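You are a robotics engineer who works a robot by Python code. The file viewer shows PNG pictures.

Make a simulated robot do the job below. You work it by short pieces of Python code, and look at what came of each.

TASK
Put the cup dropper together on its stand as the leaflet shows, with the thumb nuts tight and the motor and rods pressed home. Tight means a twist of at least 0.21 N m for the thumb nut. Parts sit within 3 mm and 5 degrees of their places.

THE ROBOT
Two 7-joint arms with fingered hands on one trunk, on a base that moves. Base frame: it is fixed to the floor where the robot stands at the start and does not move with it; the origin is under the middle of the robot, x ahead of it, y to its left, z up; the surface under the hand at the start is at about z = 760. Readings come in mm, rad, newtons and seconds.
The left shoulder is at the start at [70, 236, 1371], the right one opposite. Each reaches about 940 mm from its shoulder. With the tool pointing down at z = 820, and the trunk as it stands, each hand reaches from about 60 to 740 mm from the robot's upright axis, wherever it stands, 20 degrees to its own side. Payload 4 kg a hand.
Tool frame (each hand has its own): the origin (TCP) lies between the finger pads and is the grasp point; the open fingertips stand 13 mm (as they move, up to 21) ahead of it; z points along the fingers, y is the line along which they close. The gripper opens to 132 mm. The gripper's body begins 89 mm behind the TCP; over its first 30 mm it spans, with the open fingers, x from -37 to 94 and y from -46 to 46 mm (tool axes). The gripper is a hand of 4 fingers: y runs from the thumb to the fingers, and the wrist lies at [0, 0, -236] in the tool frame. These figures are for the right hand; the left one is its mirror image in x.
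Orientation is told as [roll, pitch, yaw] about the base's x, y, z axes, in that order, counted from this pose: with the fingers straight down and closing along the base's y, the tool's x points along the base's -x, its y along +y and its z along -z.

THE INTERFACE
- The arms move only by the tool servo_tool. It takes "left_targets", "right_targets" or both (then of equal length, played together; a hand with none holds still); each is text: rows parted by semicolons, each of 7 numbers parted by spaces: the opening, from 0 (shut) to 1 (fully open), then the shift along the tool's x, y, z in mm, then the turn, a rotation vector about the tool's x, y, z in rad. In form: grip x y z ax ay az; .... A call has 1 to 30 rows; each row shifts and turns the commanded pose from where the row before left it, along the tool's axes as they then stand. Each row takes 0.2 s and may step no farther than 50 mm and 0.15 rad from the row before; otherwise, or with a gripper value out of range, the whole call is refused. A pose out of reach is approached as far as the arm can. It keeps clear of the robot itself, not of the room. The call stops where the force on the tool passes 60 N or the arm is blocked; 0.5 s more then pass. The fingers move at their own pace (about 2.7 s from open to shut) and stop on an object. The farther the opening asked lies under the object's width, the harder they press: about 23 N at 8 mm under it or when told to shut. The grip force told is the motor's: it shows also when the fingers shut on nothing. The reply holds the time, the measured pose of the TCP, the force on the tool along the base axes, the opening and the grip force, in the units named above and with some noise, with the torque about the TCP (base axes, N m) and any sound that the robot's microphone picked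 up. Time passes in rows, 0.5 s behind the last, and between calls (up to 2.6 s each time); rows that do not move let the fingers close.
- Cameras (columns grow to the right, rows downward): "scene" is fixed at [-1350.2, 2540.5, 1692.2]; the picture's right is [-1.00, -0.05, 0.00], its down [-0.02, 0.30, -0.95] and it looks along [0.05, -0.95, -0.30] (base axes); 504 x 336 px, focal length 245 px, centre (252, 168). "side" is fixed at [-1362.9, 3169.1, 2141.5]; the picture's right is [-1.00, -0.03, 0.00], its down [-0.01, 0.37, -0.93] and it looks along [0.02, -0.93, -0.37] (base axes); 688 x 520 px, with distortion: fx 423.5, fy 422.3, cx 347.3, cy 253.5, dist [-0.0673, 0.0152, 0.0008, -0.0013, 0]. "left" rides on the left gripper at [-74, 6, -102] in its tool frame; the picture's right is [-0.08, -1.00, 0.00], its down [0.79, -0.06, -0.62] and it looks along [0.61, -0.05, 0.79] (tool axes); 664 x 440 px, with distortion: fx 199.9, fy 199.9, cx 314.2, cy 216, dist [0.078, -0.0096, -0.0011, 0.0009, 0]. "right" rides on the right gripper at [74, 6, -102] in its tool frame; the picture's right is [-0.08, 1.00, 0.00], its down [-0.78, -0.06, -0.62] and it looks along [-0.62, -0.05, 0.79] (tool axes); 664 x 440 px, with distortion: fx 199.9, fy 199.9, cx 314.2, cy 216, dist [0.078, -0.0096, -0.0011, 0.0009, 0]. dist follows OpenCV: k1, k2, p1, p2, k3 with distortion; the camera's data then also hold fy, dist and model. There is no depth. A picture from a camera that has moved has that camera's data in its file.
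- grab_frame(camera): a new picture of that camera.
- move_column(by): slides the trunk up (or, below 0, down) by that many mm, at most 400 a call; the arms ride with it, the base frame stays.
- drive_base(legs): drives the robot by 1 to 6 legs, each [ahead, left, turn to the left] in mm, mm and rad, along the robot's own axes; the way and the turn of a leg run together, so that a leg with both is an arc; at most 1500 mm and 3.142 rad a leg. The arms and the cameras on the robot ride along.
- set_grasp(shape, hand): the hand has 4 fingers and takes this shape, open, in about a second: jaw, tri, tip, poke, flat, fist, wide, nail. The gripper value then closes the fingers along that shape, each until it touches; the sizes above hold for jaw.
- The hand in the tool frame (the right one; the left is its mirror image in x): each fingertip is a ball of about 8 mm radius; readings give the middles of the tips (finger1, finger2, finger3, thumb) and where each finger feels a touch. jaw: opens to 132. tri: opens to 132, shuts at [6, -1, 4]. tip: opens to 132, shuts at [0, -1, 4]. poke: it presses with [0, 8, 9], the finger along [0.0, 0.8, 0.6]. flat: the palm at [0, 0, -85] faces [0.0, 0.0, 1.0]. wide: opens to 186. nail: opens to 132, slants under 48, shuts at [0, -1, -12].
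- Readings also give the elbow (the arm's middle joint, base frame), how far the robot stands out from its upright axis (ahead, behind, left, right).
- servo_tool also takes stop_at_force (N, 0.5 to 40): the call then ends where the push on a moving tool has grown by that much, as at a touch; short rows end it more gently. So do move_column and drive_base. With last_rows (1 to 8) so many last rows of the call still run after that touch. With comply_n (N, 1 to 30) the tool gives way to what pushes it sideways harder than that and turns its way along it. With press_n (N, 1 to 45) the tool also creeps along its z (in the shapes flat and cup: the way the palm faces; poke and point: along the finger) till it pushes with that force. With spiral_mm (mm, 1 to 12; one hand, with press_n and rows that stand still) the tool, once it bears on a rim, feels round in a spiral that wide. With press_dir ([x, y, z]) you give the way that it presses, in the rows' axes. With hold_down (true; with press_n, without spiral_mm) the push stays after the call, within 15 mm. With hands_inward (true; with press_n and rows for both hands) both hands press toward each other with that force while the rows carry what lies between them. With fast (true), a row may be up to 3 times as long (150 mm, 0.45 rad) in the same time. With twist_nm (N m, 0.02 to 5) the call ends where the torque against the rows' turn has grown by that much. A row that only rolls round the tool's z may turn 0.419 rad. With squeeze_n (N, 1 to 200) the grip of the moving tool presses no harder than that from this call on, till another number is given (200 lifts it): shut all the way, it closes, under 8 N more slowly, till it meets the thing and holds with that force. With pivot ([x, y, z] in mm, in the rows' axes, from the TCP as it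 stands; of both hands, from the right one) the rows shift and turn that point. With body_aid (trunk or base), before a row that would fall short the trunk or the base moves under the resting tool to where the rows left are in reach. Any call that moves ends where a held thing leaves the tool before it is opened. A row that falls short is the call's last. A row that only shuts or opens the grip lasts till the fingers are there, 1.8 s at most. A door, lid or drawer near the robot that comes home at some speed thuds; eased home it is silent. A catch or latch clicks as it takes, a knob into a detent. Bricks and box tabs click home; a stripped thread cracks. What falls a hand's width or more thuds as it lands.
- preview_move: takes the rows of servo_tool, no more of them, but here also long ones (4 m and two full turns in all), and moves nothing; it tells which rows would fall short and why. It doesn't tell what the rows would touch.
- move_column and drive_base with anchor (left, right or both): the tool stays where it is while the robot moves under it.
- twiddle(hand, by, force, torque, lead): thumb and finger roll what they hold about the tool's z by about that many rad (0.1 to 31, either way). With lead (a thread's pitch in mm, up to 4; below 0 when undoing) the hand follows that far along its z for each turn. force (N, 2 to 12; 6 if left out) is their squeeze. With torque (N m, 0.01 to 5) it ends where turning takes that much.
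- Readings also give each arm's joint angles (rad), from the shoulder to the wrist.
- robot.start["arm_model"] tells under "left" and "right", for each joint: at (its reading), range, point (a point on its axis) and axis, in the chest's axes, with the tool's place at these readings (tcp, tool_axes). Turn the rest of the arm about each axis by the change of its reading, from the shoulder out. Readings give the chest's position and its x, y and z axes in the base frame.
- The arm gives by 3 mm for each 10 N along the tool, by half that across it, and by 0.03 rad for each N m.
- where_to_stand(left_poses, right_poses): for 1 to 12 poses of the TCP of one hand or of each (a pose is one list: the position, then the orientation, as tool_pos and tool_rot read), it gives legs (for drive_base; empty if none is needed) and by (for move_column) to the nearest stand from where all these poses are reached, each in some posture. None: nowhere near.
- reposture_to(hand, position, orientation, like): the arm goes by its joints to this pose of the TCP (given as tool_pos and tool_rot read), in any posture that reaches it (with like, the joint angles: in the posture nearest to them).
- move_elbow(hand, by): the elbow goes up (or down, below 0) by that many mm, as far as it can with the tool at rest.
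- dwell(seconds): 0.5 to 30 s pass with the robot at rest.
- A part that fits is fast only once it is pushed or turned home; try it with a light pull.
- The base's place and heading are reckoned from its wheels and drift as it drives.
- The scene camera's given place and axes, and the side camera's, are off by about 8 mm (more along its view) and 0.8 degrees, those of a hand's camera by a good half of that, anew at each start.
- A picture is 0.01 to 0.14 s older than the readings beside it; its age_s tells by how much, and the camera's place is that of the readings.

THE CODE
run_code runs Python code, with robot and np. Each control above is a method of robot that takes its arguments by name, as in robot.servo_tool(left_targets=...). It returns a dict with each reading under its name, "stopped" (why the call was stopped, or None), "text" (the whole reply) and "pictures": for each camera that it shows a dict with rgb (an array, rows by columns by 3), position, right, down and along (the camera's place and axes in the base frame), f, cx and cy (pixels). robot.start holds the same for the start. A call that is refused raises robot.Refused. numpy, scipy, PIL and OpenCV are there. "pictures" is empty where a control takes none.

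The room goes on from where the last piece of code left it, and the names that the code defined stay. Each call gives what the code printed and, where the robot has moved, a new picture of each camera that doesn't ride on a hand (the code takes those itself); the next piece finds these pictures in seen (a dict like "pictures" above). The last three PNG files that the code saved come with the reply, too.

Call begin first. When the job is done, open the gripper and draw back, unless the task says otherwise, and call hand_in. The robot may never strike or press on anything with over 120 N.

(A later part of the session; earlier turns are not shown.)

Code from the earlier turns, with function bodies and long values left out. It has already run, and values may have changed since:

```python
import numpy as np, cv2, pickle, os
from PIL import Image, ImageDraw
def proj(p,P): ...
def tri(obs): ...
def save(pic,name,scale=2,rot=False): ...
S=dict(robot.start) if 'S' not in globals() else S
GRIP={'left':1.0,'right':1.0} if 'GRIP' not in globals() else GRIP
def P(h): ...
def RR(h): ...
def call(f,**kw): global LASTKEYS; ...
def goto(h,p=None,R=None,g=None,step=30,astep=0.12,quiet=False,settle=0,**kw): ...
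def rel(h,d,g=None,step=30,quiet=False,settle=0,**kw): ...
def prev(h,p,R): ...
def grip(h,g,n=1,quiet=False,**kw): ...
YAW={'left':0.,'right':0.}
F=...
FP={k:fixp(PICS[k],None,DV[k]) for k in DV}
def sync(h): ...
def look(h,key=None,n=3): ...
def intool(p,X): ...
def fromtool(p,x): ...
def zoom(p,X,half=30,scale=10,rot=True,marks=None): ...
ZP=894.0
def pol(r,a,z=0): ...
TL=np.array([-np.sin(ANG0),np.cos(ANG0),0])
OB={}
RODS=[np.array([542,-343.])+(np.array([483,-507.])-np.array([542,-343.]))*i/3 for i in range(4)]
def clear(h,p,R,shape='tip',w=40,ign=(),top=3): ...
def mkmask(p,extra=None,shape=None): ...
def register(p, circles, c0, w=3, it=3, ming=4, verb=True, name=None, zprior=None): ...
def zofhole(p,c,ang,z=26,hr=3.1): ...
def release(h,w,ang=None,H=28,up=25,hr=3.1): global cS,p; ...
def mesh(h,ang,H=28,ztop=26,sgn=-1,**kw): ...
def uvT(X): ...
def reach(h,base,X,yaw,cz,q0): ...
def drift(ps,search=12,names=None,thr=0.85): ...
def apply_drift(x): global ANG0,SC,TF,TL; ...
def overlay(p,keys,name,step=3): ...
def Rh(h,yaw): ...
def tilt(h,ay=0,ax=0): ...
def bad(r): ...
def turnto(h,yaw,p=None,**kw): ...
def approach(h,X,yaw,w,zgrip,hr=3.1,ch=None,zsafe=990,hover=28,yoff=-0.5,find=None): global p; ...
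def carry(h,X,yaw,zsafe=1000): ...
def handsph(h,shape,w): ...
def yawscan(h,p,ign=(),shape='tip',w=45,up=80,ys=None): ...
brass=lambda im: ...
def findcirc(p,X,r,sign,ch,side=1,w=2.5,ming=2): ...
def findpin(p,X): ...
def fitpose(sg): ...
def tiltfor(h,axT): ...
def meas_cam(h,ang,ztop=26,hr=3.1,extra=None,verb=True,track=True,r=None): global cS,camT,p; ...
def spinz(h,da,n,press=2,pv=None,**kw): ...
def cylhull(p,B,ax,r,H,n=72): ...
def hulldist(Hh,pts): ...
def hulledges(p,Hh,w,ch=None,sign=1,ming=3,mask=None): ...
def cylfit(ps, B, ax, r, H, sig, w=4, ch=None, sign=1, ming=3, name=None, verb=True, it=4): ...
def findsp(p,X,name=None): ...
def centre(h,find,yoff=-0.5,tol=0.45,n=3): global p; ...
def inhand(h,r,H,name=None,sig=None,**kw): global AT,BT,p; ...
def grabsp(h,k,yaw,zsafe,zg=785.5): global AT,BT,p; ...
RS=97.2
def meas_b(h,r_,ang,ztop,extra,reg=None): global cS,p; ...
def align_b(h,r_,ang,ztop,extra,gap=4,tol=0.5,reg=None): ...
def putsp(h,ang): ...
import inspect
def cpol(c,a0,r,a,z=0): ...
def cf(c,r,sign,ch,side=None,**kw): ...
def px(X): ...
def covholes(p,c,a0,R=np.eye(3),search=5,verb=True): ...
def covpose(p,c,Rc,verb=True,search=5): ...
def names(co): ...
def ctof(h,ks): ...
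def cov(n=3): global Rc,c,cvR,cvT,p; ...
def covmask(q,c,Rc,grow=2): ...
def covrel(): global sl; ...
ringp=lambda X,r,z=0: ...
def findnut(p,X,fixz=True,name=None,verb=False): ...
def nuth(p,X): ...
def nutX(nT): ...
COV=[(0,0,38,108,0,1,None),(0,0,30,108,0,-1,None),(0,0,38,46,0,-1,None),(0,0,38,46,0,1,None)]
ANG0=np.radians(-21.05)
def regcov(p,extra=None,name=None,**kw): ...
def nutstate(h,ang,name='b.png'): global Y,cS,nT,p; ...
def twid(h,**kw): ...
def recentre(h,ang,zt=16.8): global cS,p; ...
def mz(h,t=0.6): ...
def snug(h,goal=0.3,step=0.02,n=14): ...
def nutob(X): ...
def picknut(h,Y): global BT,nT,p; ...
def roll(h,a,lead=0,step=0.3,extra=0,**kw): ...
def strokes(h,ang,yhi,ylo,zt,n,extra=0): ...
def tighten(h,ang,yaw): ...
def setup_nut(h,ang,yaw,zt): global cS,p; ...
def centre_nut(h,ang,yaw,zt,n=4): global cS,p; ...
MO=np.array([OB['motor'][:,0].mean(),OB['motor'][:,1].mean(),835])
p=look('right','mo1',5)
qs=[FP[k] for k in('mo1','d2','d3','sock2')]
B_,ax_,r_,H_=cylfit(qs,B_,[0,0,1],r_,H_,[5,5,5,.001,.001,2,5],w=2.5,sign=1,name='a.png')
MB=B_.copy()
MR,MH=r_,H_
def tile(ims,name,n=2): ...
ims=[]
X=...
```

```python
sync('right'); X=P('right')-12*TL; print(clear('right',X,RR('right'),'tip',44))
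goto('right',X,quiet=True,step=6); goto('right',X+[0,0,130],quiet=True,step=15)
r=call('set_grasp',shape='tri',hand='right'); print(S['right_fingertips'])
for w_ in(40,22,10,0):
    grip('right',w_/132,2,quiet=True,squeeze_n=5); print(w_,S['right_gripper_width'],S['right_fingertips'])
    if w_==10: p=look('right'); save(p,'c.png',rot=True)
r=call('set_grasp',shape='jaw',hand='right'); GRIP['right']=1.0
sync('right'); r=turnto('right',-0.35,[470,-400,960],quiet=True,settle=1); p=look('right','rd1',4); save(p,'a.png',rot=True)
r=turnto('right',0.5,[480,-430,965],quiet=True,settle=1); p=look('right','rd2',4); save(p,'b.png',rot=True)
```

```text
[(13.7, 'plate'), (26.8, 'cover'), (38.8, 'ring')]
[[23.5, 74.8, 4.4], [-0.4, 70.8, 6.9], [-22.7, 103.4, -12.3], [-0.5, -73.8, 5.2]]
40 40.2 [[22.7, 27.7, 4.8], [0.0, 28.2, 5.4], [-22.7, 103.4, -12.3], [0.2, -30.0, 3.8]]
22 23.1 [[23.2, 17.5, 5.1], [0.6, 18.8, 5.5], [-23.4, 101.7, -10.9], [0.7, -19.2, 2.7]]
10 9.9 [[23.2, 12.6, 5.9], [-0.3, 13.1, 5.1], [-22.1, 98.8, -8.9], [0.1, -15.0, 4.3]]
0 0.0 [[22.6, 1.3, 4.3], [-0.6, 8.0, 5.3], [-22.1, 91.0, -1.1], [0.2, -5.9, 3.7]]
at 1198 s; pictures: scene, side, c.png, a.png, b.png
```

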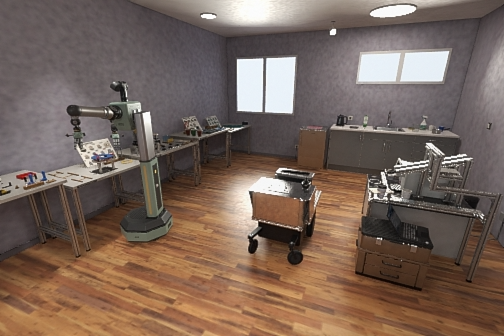

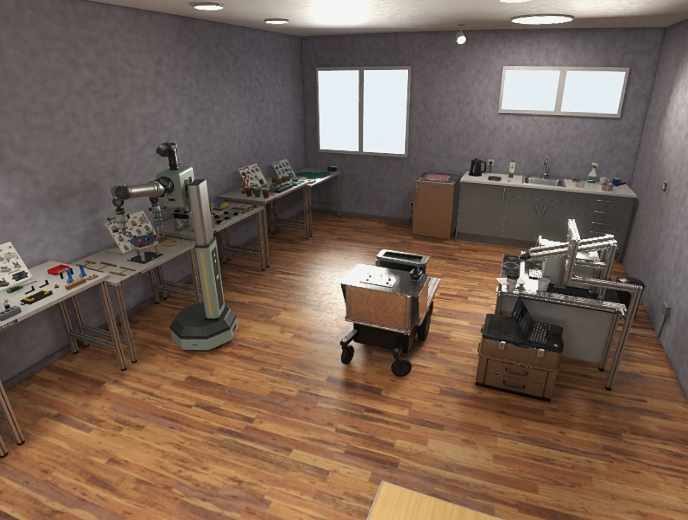

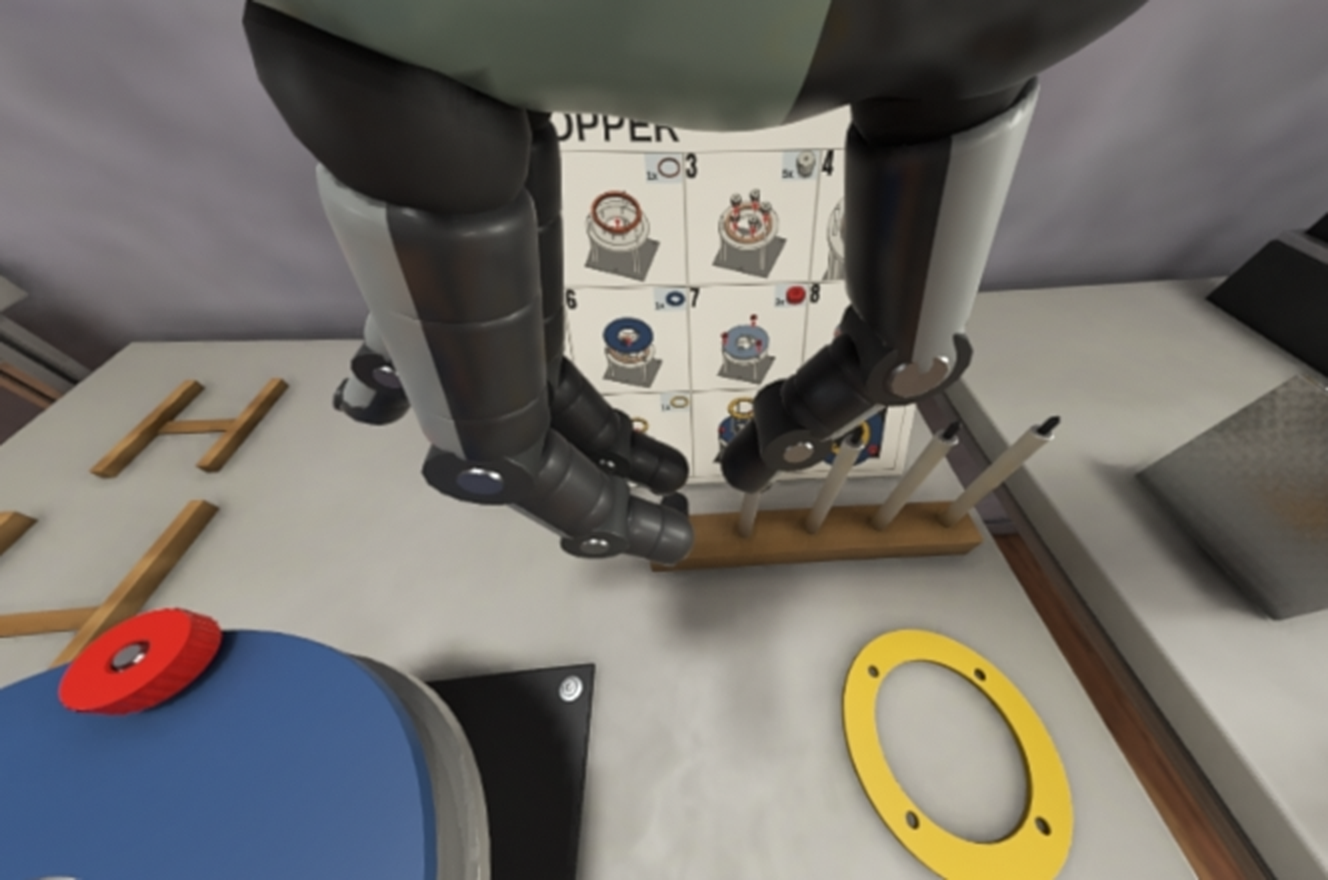

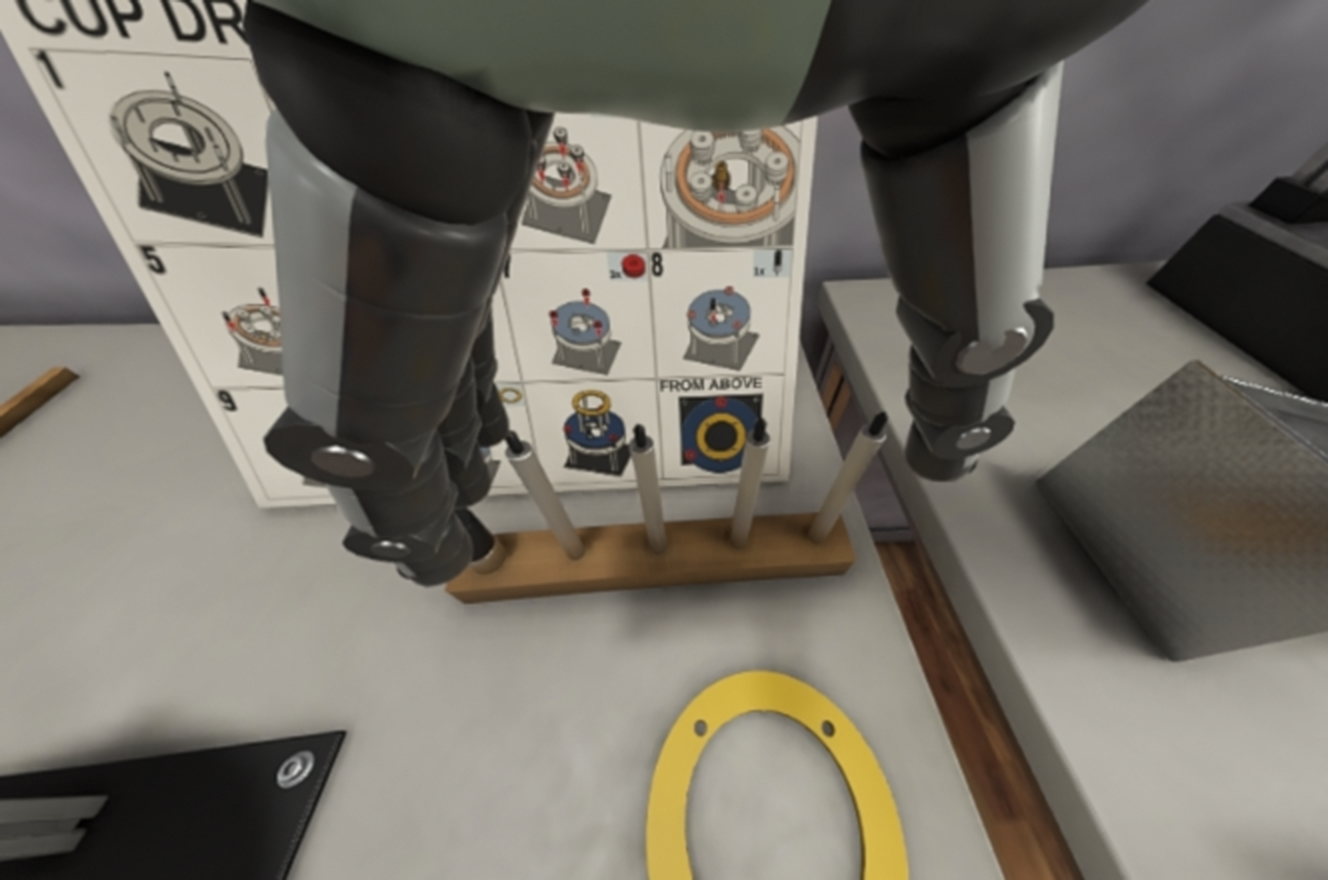

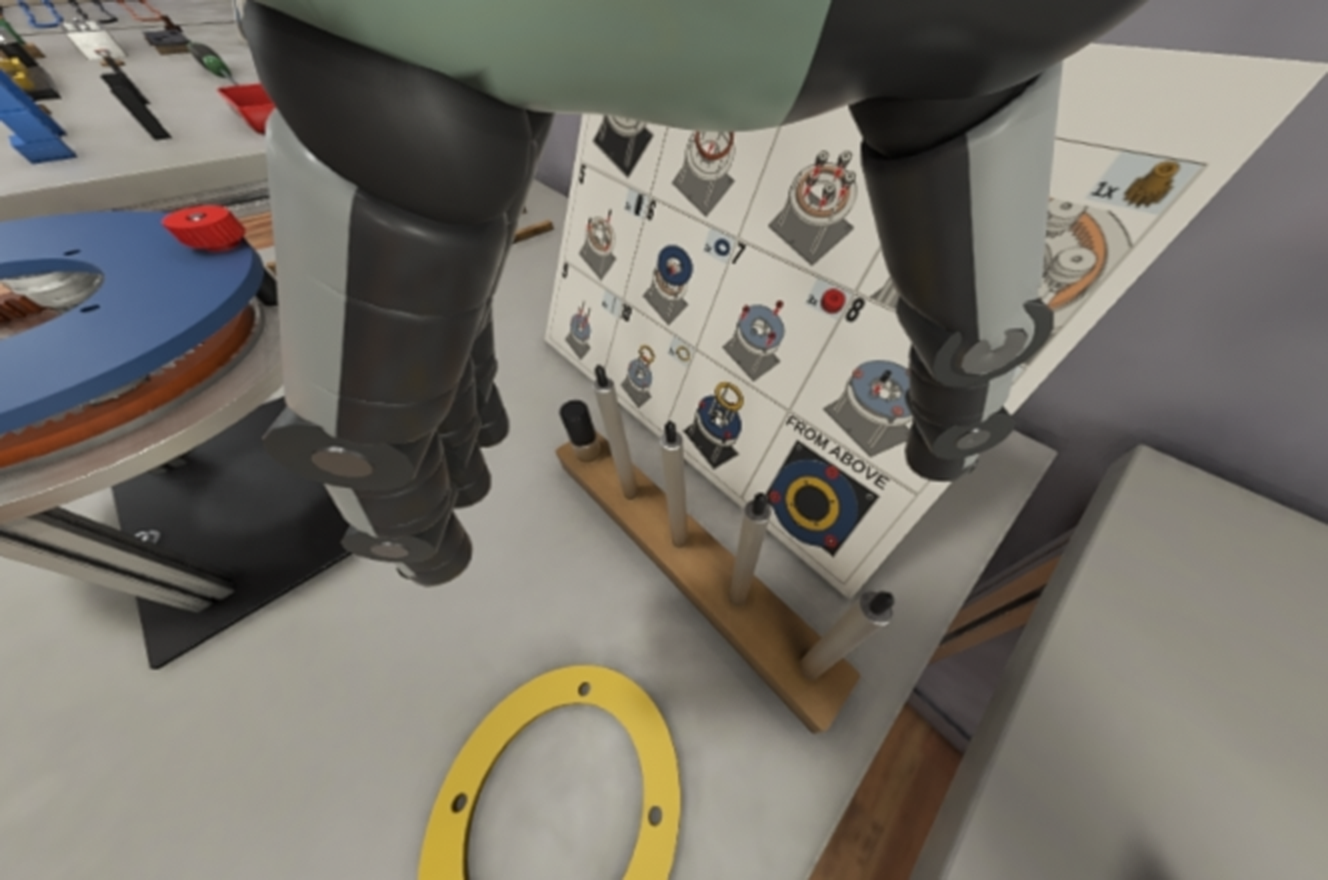

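```python
qs=[FP[k] for k in('rd1','rd2','mo1','d3','sock2','d2')]
for k_ in('rd1','rd2'): mkmask(FP[k_])
ims=[]; RB=[]
for i in range(4):
    B0=np.r_[RODS[i]+[0.5,3],789]
    use=[q_ for q_ in qs if all(10<u_[0]<654 and 10<u_[1]<430 for u_ in proj(q_,np.array([B0,B0+[0,0,130]])))]
    B_,ax_,r_,H_=cylfit(use,B0,[0,0,1],5,116,[4,4,.01,.001,.001,1,.01],w=4,sign=1,ming=2,verb=False)
    B_,ax_,r_,H_=cylfit(use,B_,[0,0,1],r_,116,[4,4,.01,.02,.02,1,.01],w=2,sign=1,ming=2)
    T_=B_+ax_*116
    Bt,at,rt,Ht=cylfit(use,T_,[0,0,1],2.8,14,[2,2,3,.001,.001,1,3],w=2,sign=1,ming=3)
    RB.append((B_,ax_,Bt))
    for q_ in qs[:2]: ims.append(zoom(q_,T_,16,15,marks=np.vstack([ringp(T_,r_)[::3],ringp(Bt,rt)[::4],ringp(Bt,rt,Ht)[::4]])))
tile(ims,'a.png',4)
```

```text
cyl B [ 545.77 -339.    789.  ] axis [0.009 0.006 1.   ] r 5.84 H 116.00 n [128, 110, 144, 111, 147] med px 0.63
cyl B [ 545.83 -339.05  905.16] axis [-0.  0.  1.] r 3.58 H 10.42 n [28, 31, 29, 0, 36] med px 0.39
cyl B [ 524.72 -393.31  788.99] axis [ 0.025 -0.001  1.   ] r 5.91 H 116.00 n [106, 105, 0, 123, 151] med px 0.51
cyl B [ 525.56 -394.22  904.85] axis [0. 0. 1.] r 2.81 H 11.66 n [32, 31, 0, 0, 44] med px 0.51
cyl B [ 508.52 -448.46  788.99] axis [-0.003 -0.002  1.   ] r 5.70 H 116.00 n [87, 78, 233, 55] med px 0.36
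cyl B [ 507.86 -448.8   904.06] axis [ 0. -0.  1.] r 2.79 H 8.56 n [29, 29, 35, 0] med px 0.22
cyl B [ 484.03 -498.79  789.  ] axis [ 0.03  -0.025  0.999] r 5.48 H 116.00 n [73, 56, 0] med px 0.33
cyl B [ 485.18 -501.28  905.92] axis [-0. -0.  1.] r 3.13 H 10.15 n [35, 41, 0] med px 0.56
at 1198 s; pictures: a.png
```

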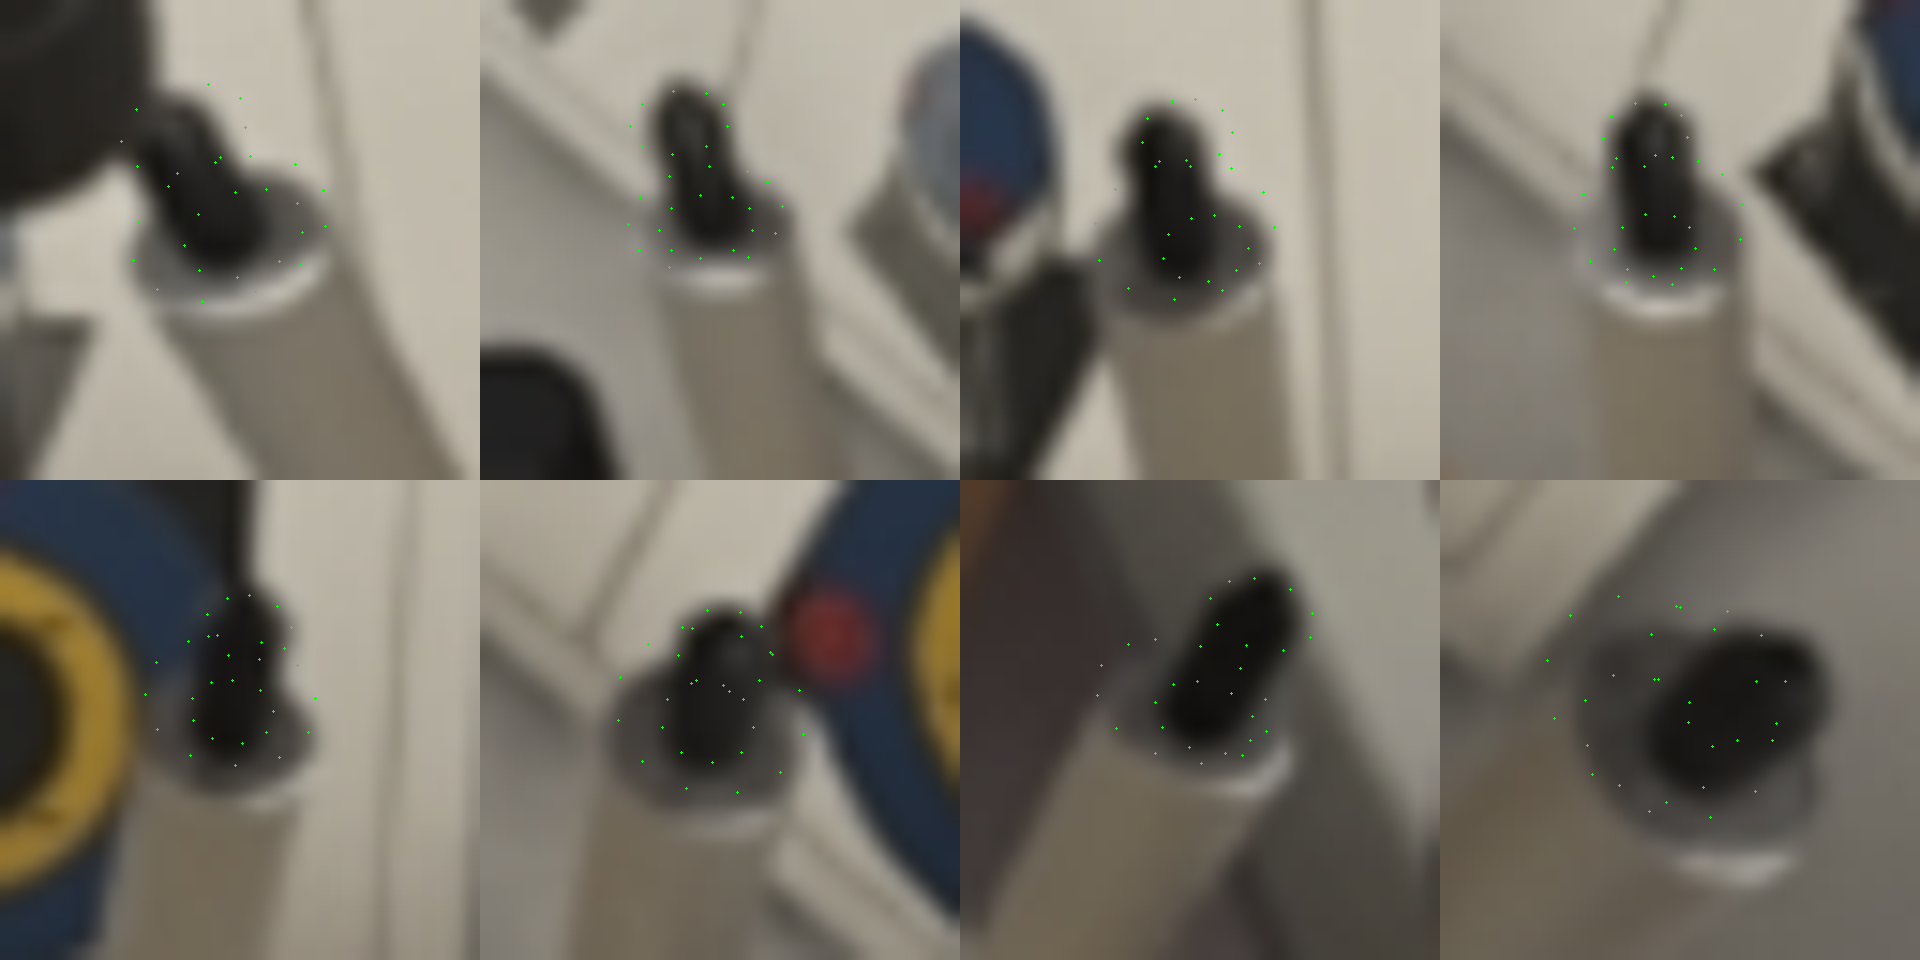

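```python
RODS=[np.array(v) for v in([545.8,-339.],[525.7,-394.],[507.3,-449.],[486.5,-503.])]
for i in range(4):
    OB['rod%d'%i]=np.vstack([ringp(np.r_[RODS[i],z],6)[::4] for z in np.arange(789,904,5.7)]+[ringp(np.r_[RODS[i],z],3)[::9] for z in(908,913,919)])
OB['motor']=np.vstack([ringp(np.r_[MB[:2],z],11)[::2] for z in np.arange(789,842,5.2)])
MG=np.r_[MB[:2],838]
ys=np.arange(-2.0,4.3,0.2)
print('tip'); yawscan('right',MG,ign=('motor',),w=34,up=60,ys=ys)
print('jaw'); yawscan('right',MG,ign=('motor',),shape='jaw',w=34,up=60,ys=ys)
```

```text
tip
-2.00:(-2.0, 'leaflet')  -1.80:(-3.0, 'leaflet')  -1.60:(-2.7, 'leaflet')  -1.40:(0.7, 'leaflet')  -1.20:(7.7, 'leaflet')  -1.00:(14.1, 'rod0')  -0.80:(4.9, 'rod0')  -0.60:(-3.8, 'rod0')  -0.40:(-9.8, 'rod0')  -0.20:(-7.6, 'rod0')  -0.00:(0.7, 'rod0')  0.20:(9.7, 'rod0')  0.40:(14.4, 'rod0')  0.60:(16.4, 'rod0')  0.80:(10.8, 'rod0')  1.00:(7.9, 'rod0')  1.20:(8.2, 'rod0')  1.40:(8.0, 'rod0')  1.60:(8.1, 'rod0')  1.80:(9.7, 'rod0')  2.00:(3.7, 'rod0')  2.20:(-5.8, 'rod0')  2.40:(-11.7, 'rod0')  2.60:(-6.8, 'rod0')  2.80:(-4.4, 'rod0')  3.00:(-7.1, 'rod0')  3.20:(-11.7, 'rod0')  3.40:(-5.2, 'rod0')  3.60:(3.8, 'rod0')  3.80:(2.0, 'leaflet')  4.00:(-2.1, 'leaflet')  4.20:(-3.3, 'leaflet')  
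jaw
-2.00:(23.2, 'rod0')  -1.80:(23.3, 'rod0')  -1.60:(20.9, 'rod0')  -1.40:(17.3, 'rod0')  -1.20:(14.8, 'rod0')  -1.00:(14.1, 'rod0')  -0.80:(4.9, 'rod0')  -0.60:(-3.8, 'rod0')  -0.40:(-9.8, 'rod0')  -0.20:(-7.6, 'rod0')  -0.00:(0.7, 'rod0')  0.20:(9.7, 'rod0')  0.40:(14.4, 'rod0')  0.60:(16.4, 'rod0')  0.80:(10.8, 'rod0')  1.00:(7.9, 'rod0')  1.20:(8.2, 'rod0')  1.40:(8.0, 'rod0')  1.60:(8.1, 'rod0')  1.80:(8.0, 'rod0')  2.00:(-0.4, 'rod0')  2.20:(-7.7, 'rod0')  2.40:(-9.0, 'rod0')  2.60:(-1.3, 'rod0')  2.80:(-4.4, 'rod0')  3.00:(-1.9, 'rod0')  3.20:(-9.0, 'rod0')  3.40:(-7.9, 'rod0')  3.60:(0.3, 'rod0')  3.80:(9.0, 'rod0')  4.00:(16.7, 'rod0')  4.20:(22.7, 'rod0')  
at 1198 s; pictures: none, as the robot has not moved
```

```python
YN=0.55
print([clear('right',MG+[0,0,dz],Rh('right',YN),'tip',36,('motor',),2) for dz in range(0,160,20)])
sync('right'); goto('right',[480,-400,1000],quiet=True)
r=call('set_grasp',shape='tip',hand='right'); GRIP['right']=36/132
r=turnto('right',YN,[MG[0],MG[1],1000],quiet=True); grip('right',36/132,2,quiet=True)
prev('right',MG,Rh('right',YN))
sync('right'); r=goto('right',MG+[0,0,40],Rh('right',YN),step=5,stop_at_force=3,settle=1)
p=look('right','mo2',5); save(p,'a.png',rot=True)
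def findmot(p,B,name=None,sz=3,tl=.001):
    mkmask(p); B,ax,_,_=cylfit([p],B,[0,0,1],MR,MH,[3,3,sz,tl,tl,.01,.01],w=3,sign=1,name=name); return B,ax
B_,ax_=findmot(p,MB,'b.png'); print(intool(p,B_+[0,0,MH])); B_,ax_=findmot(p,MB,None,.01); print(intool(p,B_+[0,0,MH]))
```

```text
[[(15.7, 'rod0'), (38.6, 'rack')], [(26.0, 'rod0'), (48.1, 'plate')], [(26.6, 'rod0'), (46.4, 'plate')], [(27.5, 'rod0'), (48.6, 'plate')], [(31.6, 'rod0'), (47.4, 'cover')], [(36.4, 'rod0'), (50.2, 'cover')], [(46.0, 'rod0'), (59.0, 'cover')], [(60.1, 'rod0'), (71.9, 'cover')]]
every row is in reach
right fingertips at the last pose, as now bent (base frame): [[494.0, -213.0, 848.0], [554.0, -267.0, 836.0], [534.0, -190.0, 847.0], [580.0, -308.0, 837.0]]
r t=1208 pos [ 565.2 -285.   880.1] rpy [-0.001  0.002  0.55 ] F [ 0.2 -0.7  0.3] M [0.01 0.   0.01] w 35.7 ff 0.0  
cyl B [ 565.39 -284.85  810.14] axis [-0.  0.  1.] r 10.53 H 31.89 n [110] med px 0.10
[-0.81  -0.527 39.146]
cyl B [ 565.77 -284.68  809.29] axis [0. 0. 1.] r 10.53 H 31.89 n [110] med px 0.13
[-1.226 -0.575 39.997]
at 1208 s; pictures: scene, side, a.png, b.png
```

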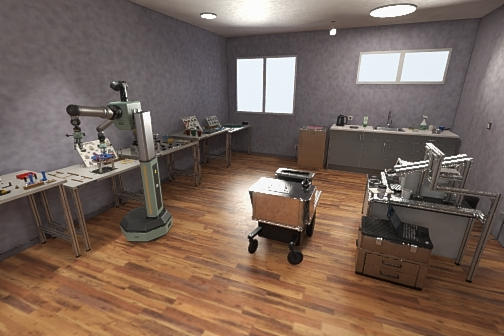

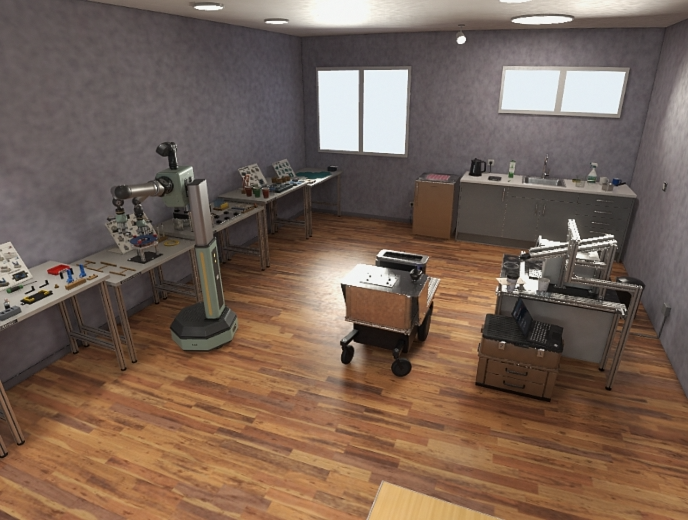

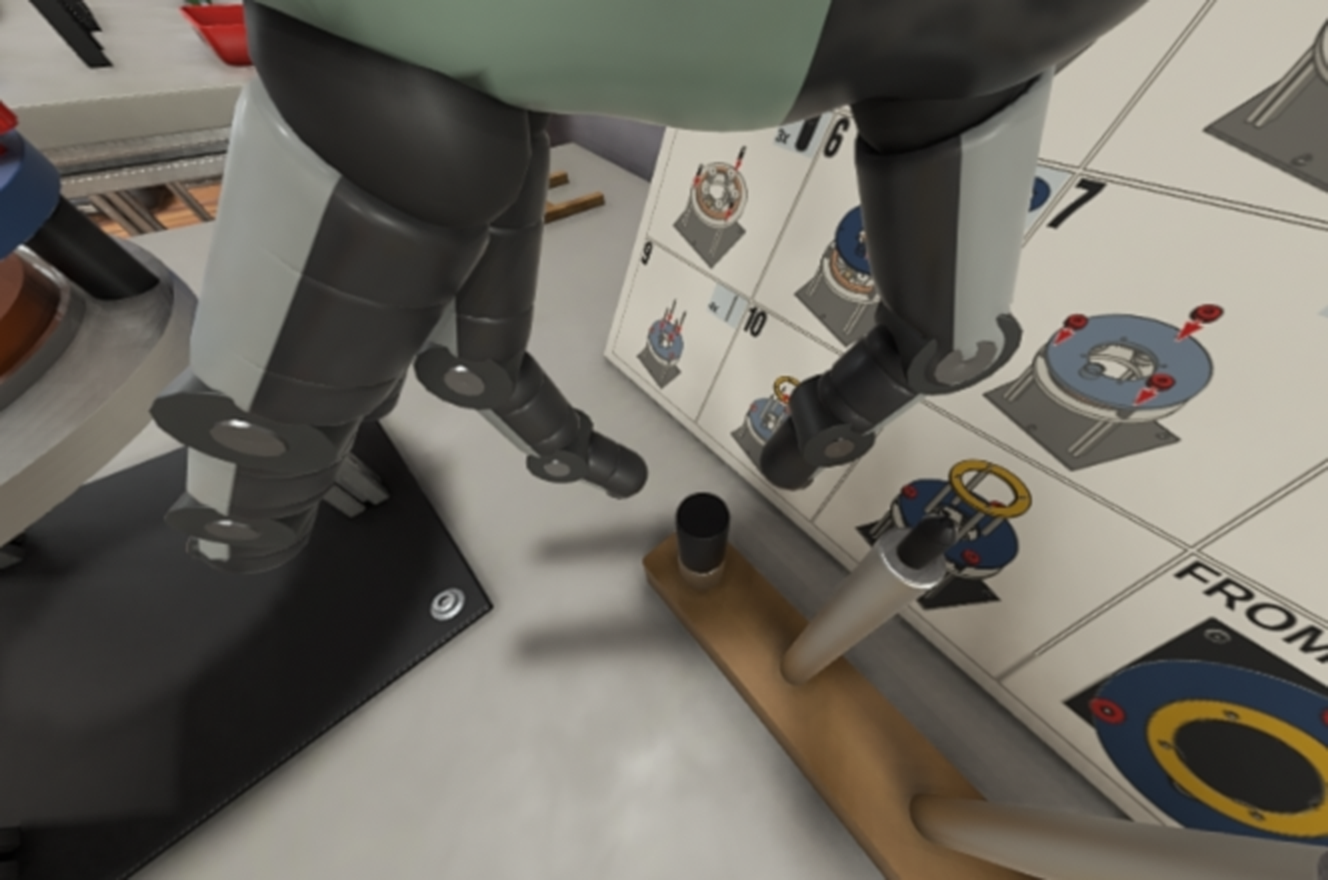

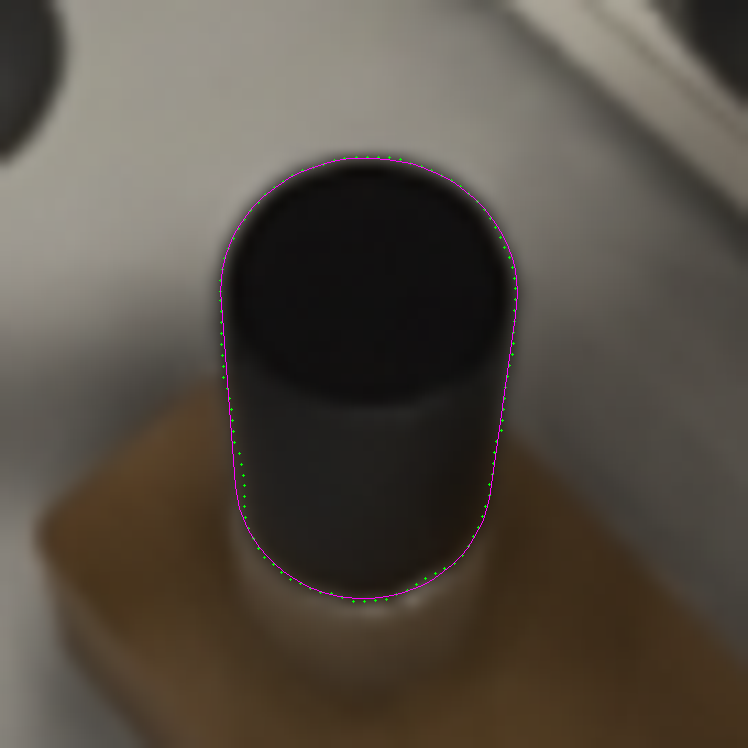

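```python
PC=np.array([-0.7,-0.5,4.5])
d=B_+[0,0,MH]-fromtool(p,[PC[0],PC[1],-2.5]); print(d)
r=rel('right',d,step=4,stop_at_force=2.5,settle=1)
for i in range(3):
    p=look('right',None,4); B_,ax_=findmot(p,B_,'b.png',1.5); T_=intool(p,B_+[0,0,MH]); print('top in tool',T_.round(2))
    if abs(T_[0]-PC[0])<0.5 and abs(T_[1]-PC[1])<1.2: break
    d=B_-fromtool(p,PC); d[2]=0; rel('right',d*.8,settle=2,quiet=True)
save(p,'a.png',rot=True)
```

```text
[  0.398   0.1   -42.498]
r t=1210 pos [ 563.4 -283.9  836.1] rpy [-0.001  0.004  0.55 ] F [ 0.  -0.2  0.1] M [0.   0.   0.01] w 35.7 ff 0.2  
cyl B [ 565.37 -285.65  808.59] axis [-0.  0.  1.] r 10.53 H 31.89 n [146] med px 0.13
top in tool [-0.04 -0.54 -5.61]
cyl B [ 565.33 -285.63  808.6 ] axis [-0.  0.  1.] r 10.53 H 31.89 n [146] med px 0.15
top in tool [-0.13  0.03 -5.36]
cyl B [ 565.2  -285.71  810.09] axis [-0. -0.  1.] r 10.53 H 31.89 n [145] med px 0.16
top in tool [-1.    0.05 -5.13]
at 1212 s; pictures: scene, side, b.png, a.png
```

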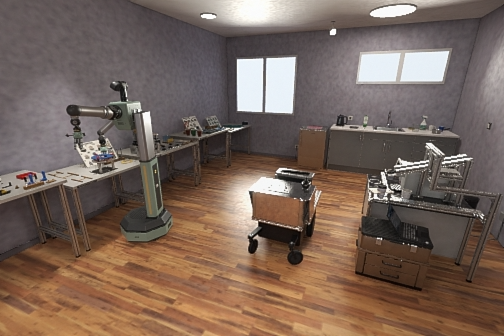

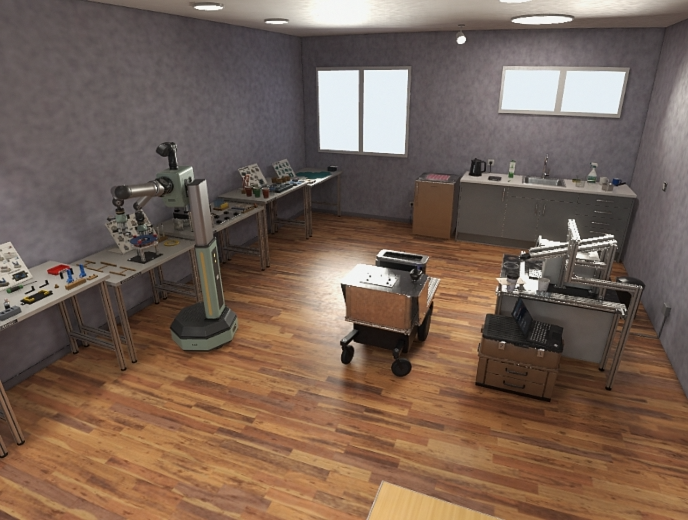

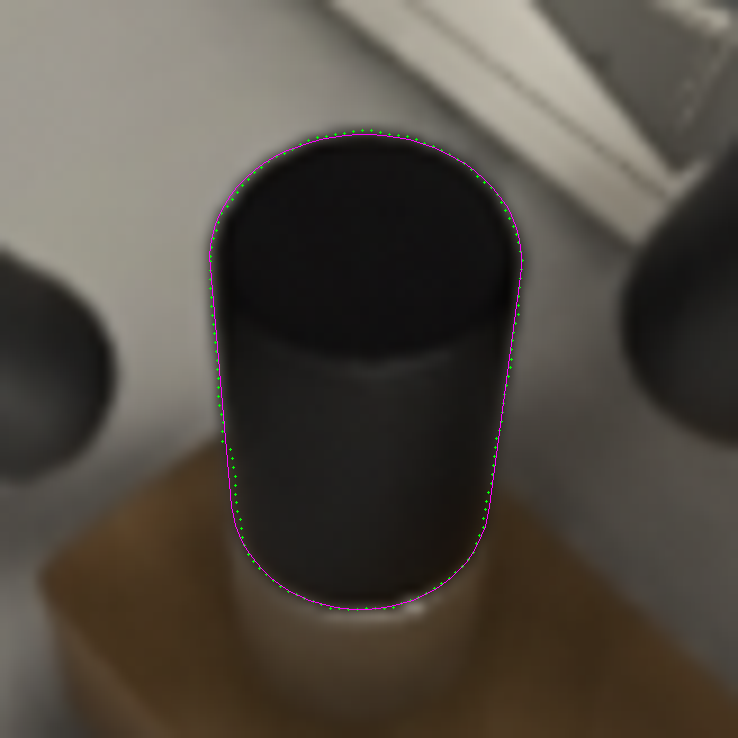

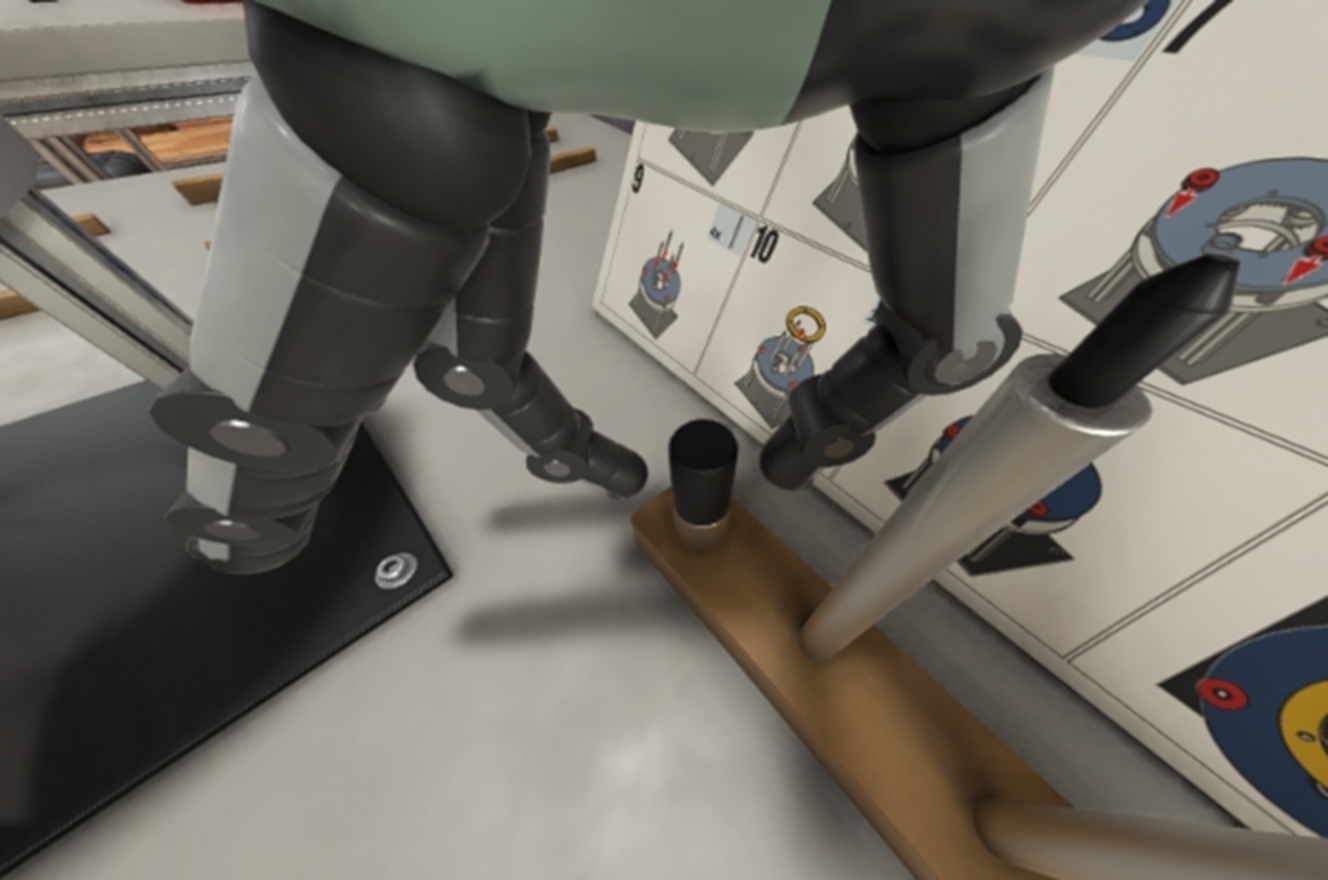

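```python
BT=intool(p,B_); AT=np.array([0,0,-1.])
grip('right',0.03,3,squeeze_n=8)
inhand('right',MR,MH,'a.png',sig=[2,2,.7,.1,.1,.02,.05])
r=rel('right',[0,0,12],step=2,stop_at_force=5,settle=1)
if not r['stopped']: r=rel('right',[0,0,30],step=4,stop_at_force=5,settle=3)
inhand('right',MR,MH,'b.png',sig=[2,2,.7,.1,.1,.02,.05]); save(p,'c.png',rot=True)
```

```text
r t=1213 pos [ 564.3 -284.3  836.7] rpy [-0.001  0.002  0.55 ] F [-0.1  0.  -0.8] M [-0.03  0.    0.03] w 18.0 ff 8.1  {'right_touch': [None, [0.4, 9.3, 4.8], None, [-0.2, -10.8, 4.0]], 'right_mean force': [0.02, 0.07, 0.03]}
in hand: bottom [-1.34 -0.74 27.67] top [-2.56 -0.71 -4.2 ] axis [-0.038  0.001 -0.999] world axis [0.036 0.021 0.999]
r t=1215 pos [ 564.9 -284.   848.1] rpy [-0.002  0.002  0.55 ] F [0.1 0.3 0.3] M [-0.03  0.01  0.  ] w 18.0 ff 7.9  {'right_touch': [None, [-0.2, 10.0, 5.0], None, [-0.2, -11.2, 3.1]]}
r t=1217 pos [ 563.6 -285.3  876.9] rpy [-0.001  0.002  0.55 ] F [ 0.1 -0.7 -0.6] M [0.   0.01 0.02] w 18.0 ff 7.8  {'right_touch': [None, [0.5, 9.7, 4.8], None, [-0.1, -11.4, 3.3]], 'right_mean force': [-0.15, -0.07, -0.68]}
in hand: bottom [-1.   -0.6  26.88] top [-1.65 -0.64 -5.  ] axis [-0.02  -0.001 -1.   ] world axis [0.02  0.011 1.   ]
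at 1217 s; pictures: scene, side, a.png, b.png, c.png
```

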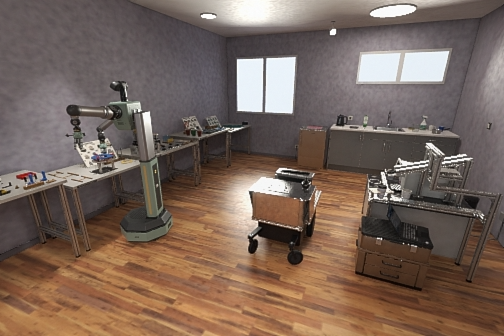

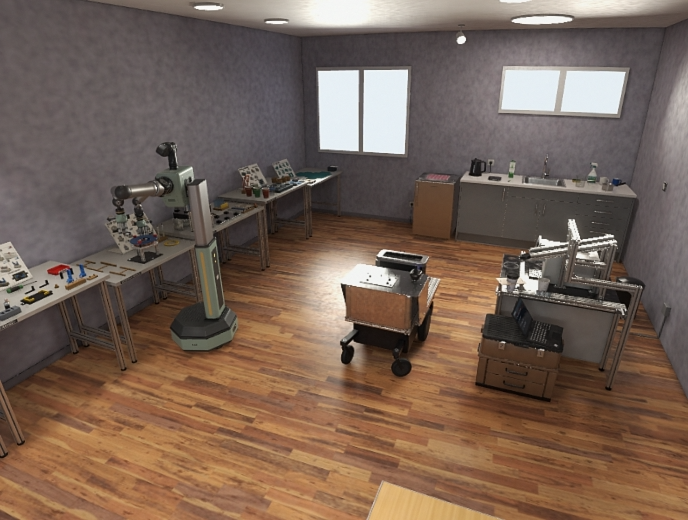

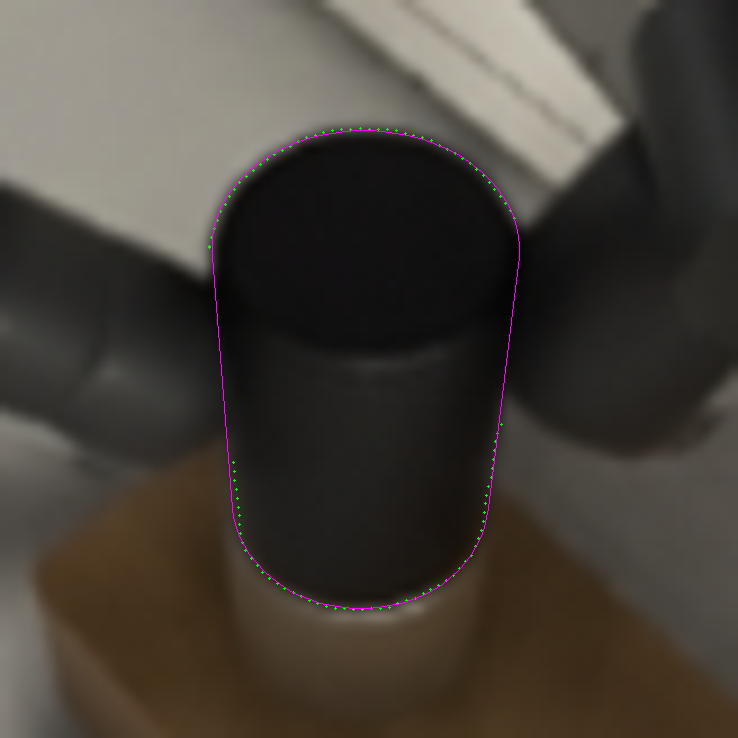

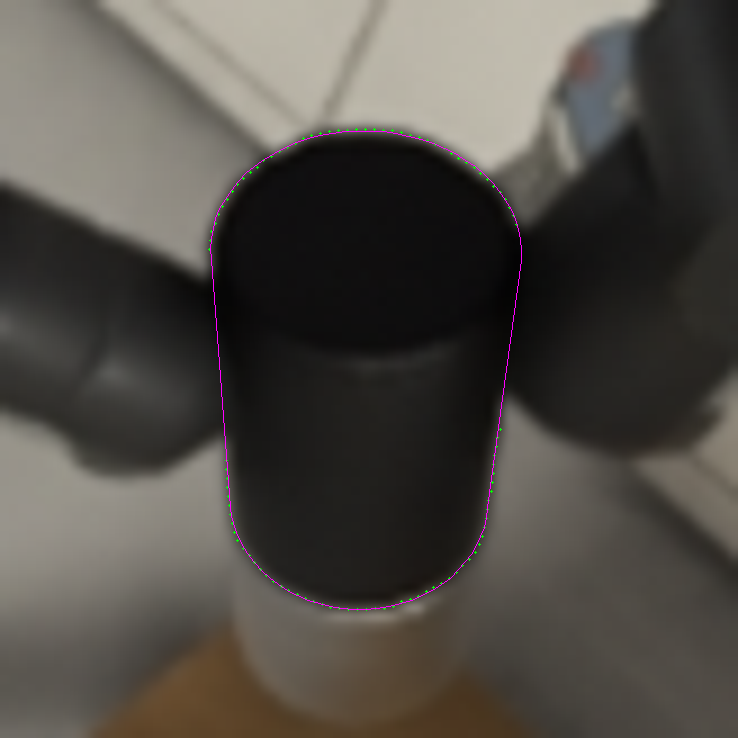

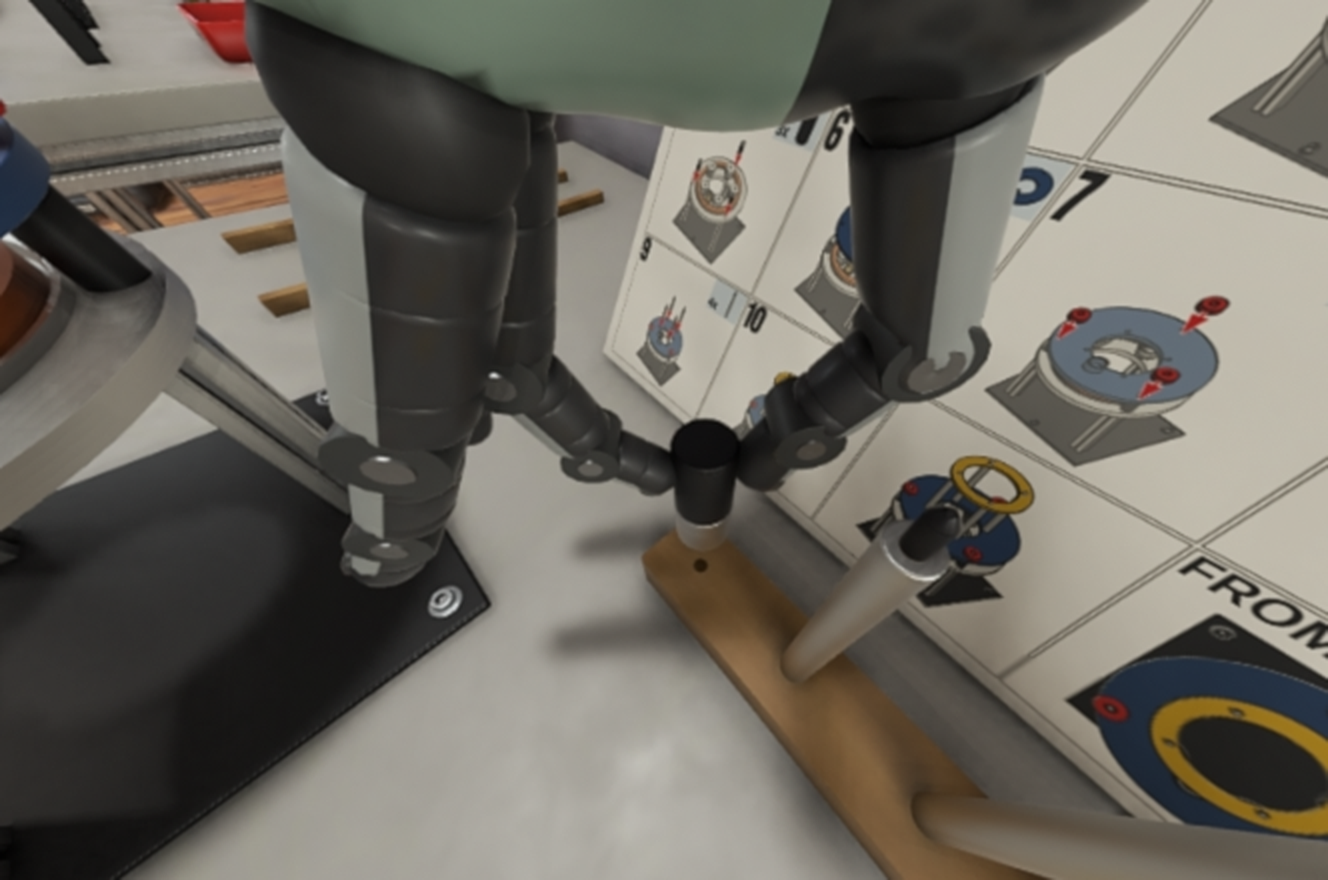

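```python
sync('right'); r=goto('right',[MG[0],MG[1],1045],step=15,quiet=True)
YN=-0.15; SK=pol(60,180,932); print(SK)
r=turnto('right',YN,[SK[0],SK[1],1045],quiet=True,step=20); sync('right')
r=goto('right',[SK[0],SK[1],1025],Rh('right',YN),step=8,settle=1); print(S['right_joint angles'],S['right_elbow'])
GRIP['left']=1.0; sync('left'); XL=np.array([420,215,1060.]); r=turnto('left',1.42,XL,quiet=True); sync('left'); r=goto('left',[420,190,965],Rh('left',1.42),step=15,settle=2); print(S['left_joint angles'])
pl=look('left','ml1',4); save(pl,'a.png',rot=True)
inhand('right',MR,MH,None,sig=[2,2,.7,.1,.1,.02,.05]); FP['mr1']=p; save(p,'c.png',rot=True)
Image.fromarray(zoom(pl,SK+[0,0,40],45,10)).save('b.png')
```

```text
[381.631 -32.281 932.   ]
r t=1225 pos [ 380.8  -30.  1026.6] rpy [ 0.002 -0.003 -0.149] F [ 0.8 -0.1 -0.9] M [-0.02 -0.05 -0.01] w 18.1 ff 7.5  {'right_touch': [None, [1.0, 9.9, 4.6], None, [-0.7, -10.3, 3.1]]}
[1.63, 0.25, -1.974, 2.042, -1.196, -0.126, 1.916] [417.9, -291.3, 1448.1]
l t=1230 pos [419.1 189.4 966.1] rpy [0.002 0.002 1.418] F [-0.6 -0.1 -0.2] M [-0.05  0.02  0.01] w 131.8 ff 0.0  {'left_mean force': [-0.02, 0.05, -0.14]}
[1.635, 0.627, -2.194, 2.011, -1.011, -0.192, -0.421]
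in hand: bottom [-2.09 -0.97 29.33] top [-4.53 -0.19 -2.46] axis [-0.076  0.024 -0.997] world axis [0.078 0.01  0.997]
at 1230 s; pictures: scene, side, a.png, c.png, b.png
```

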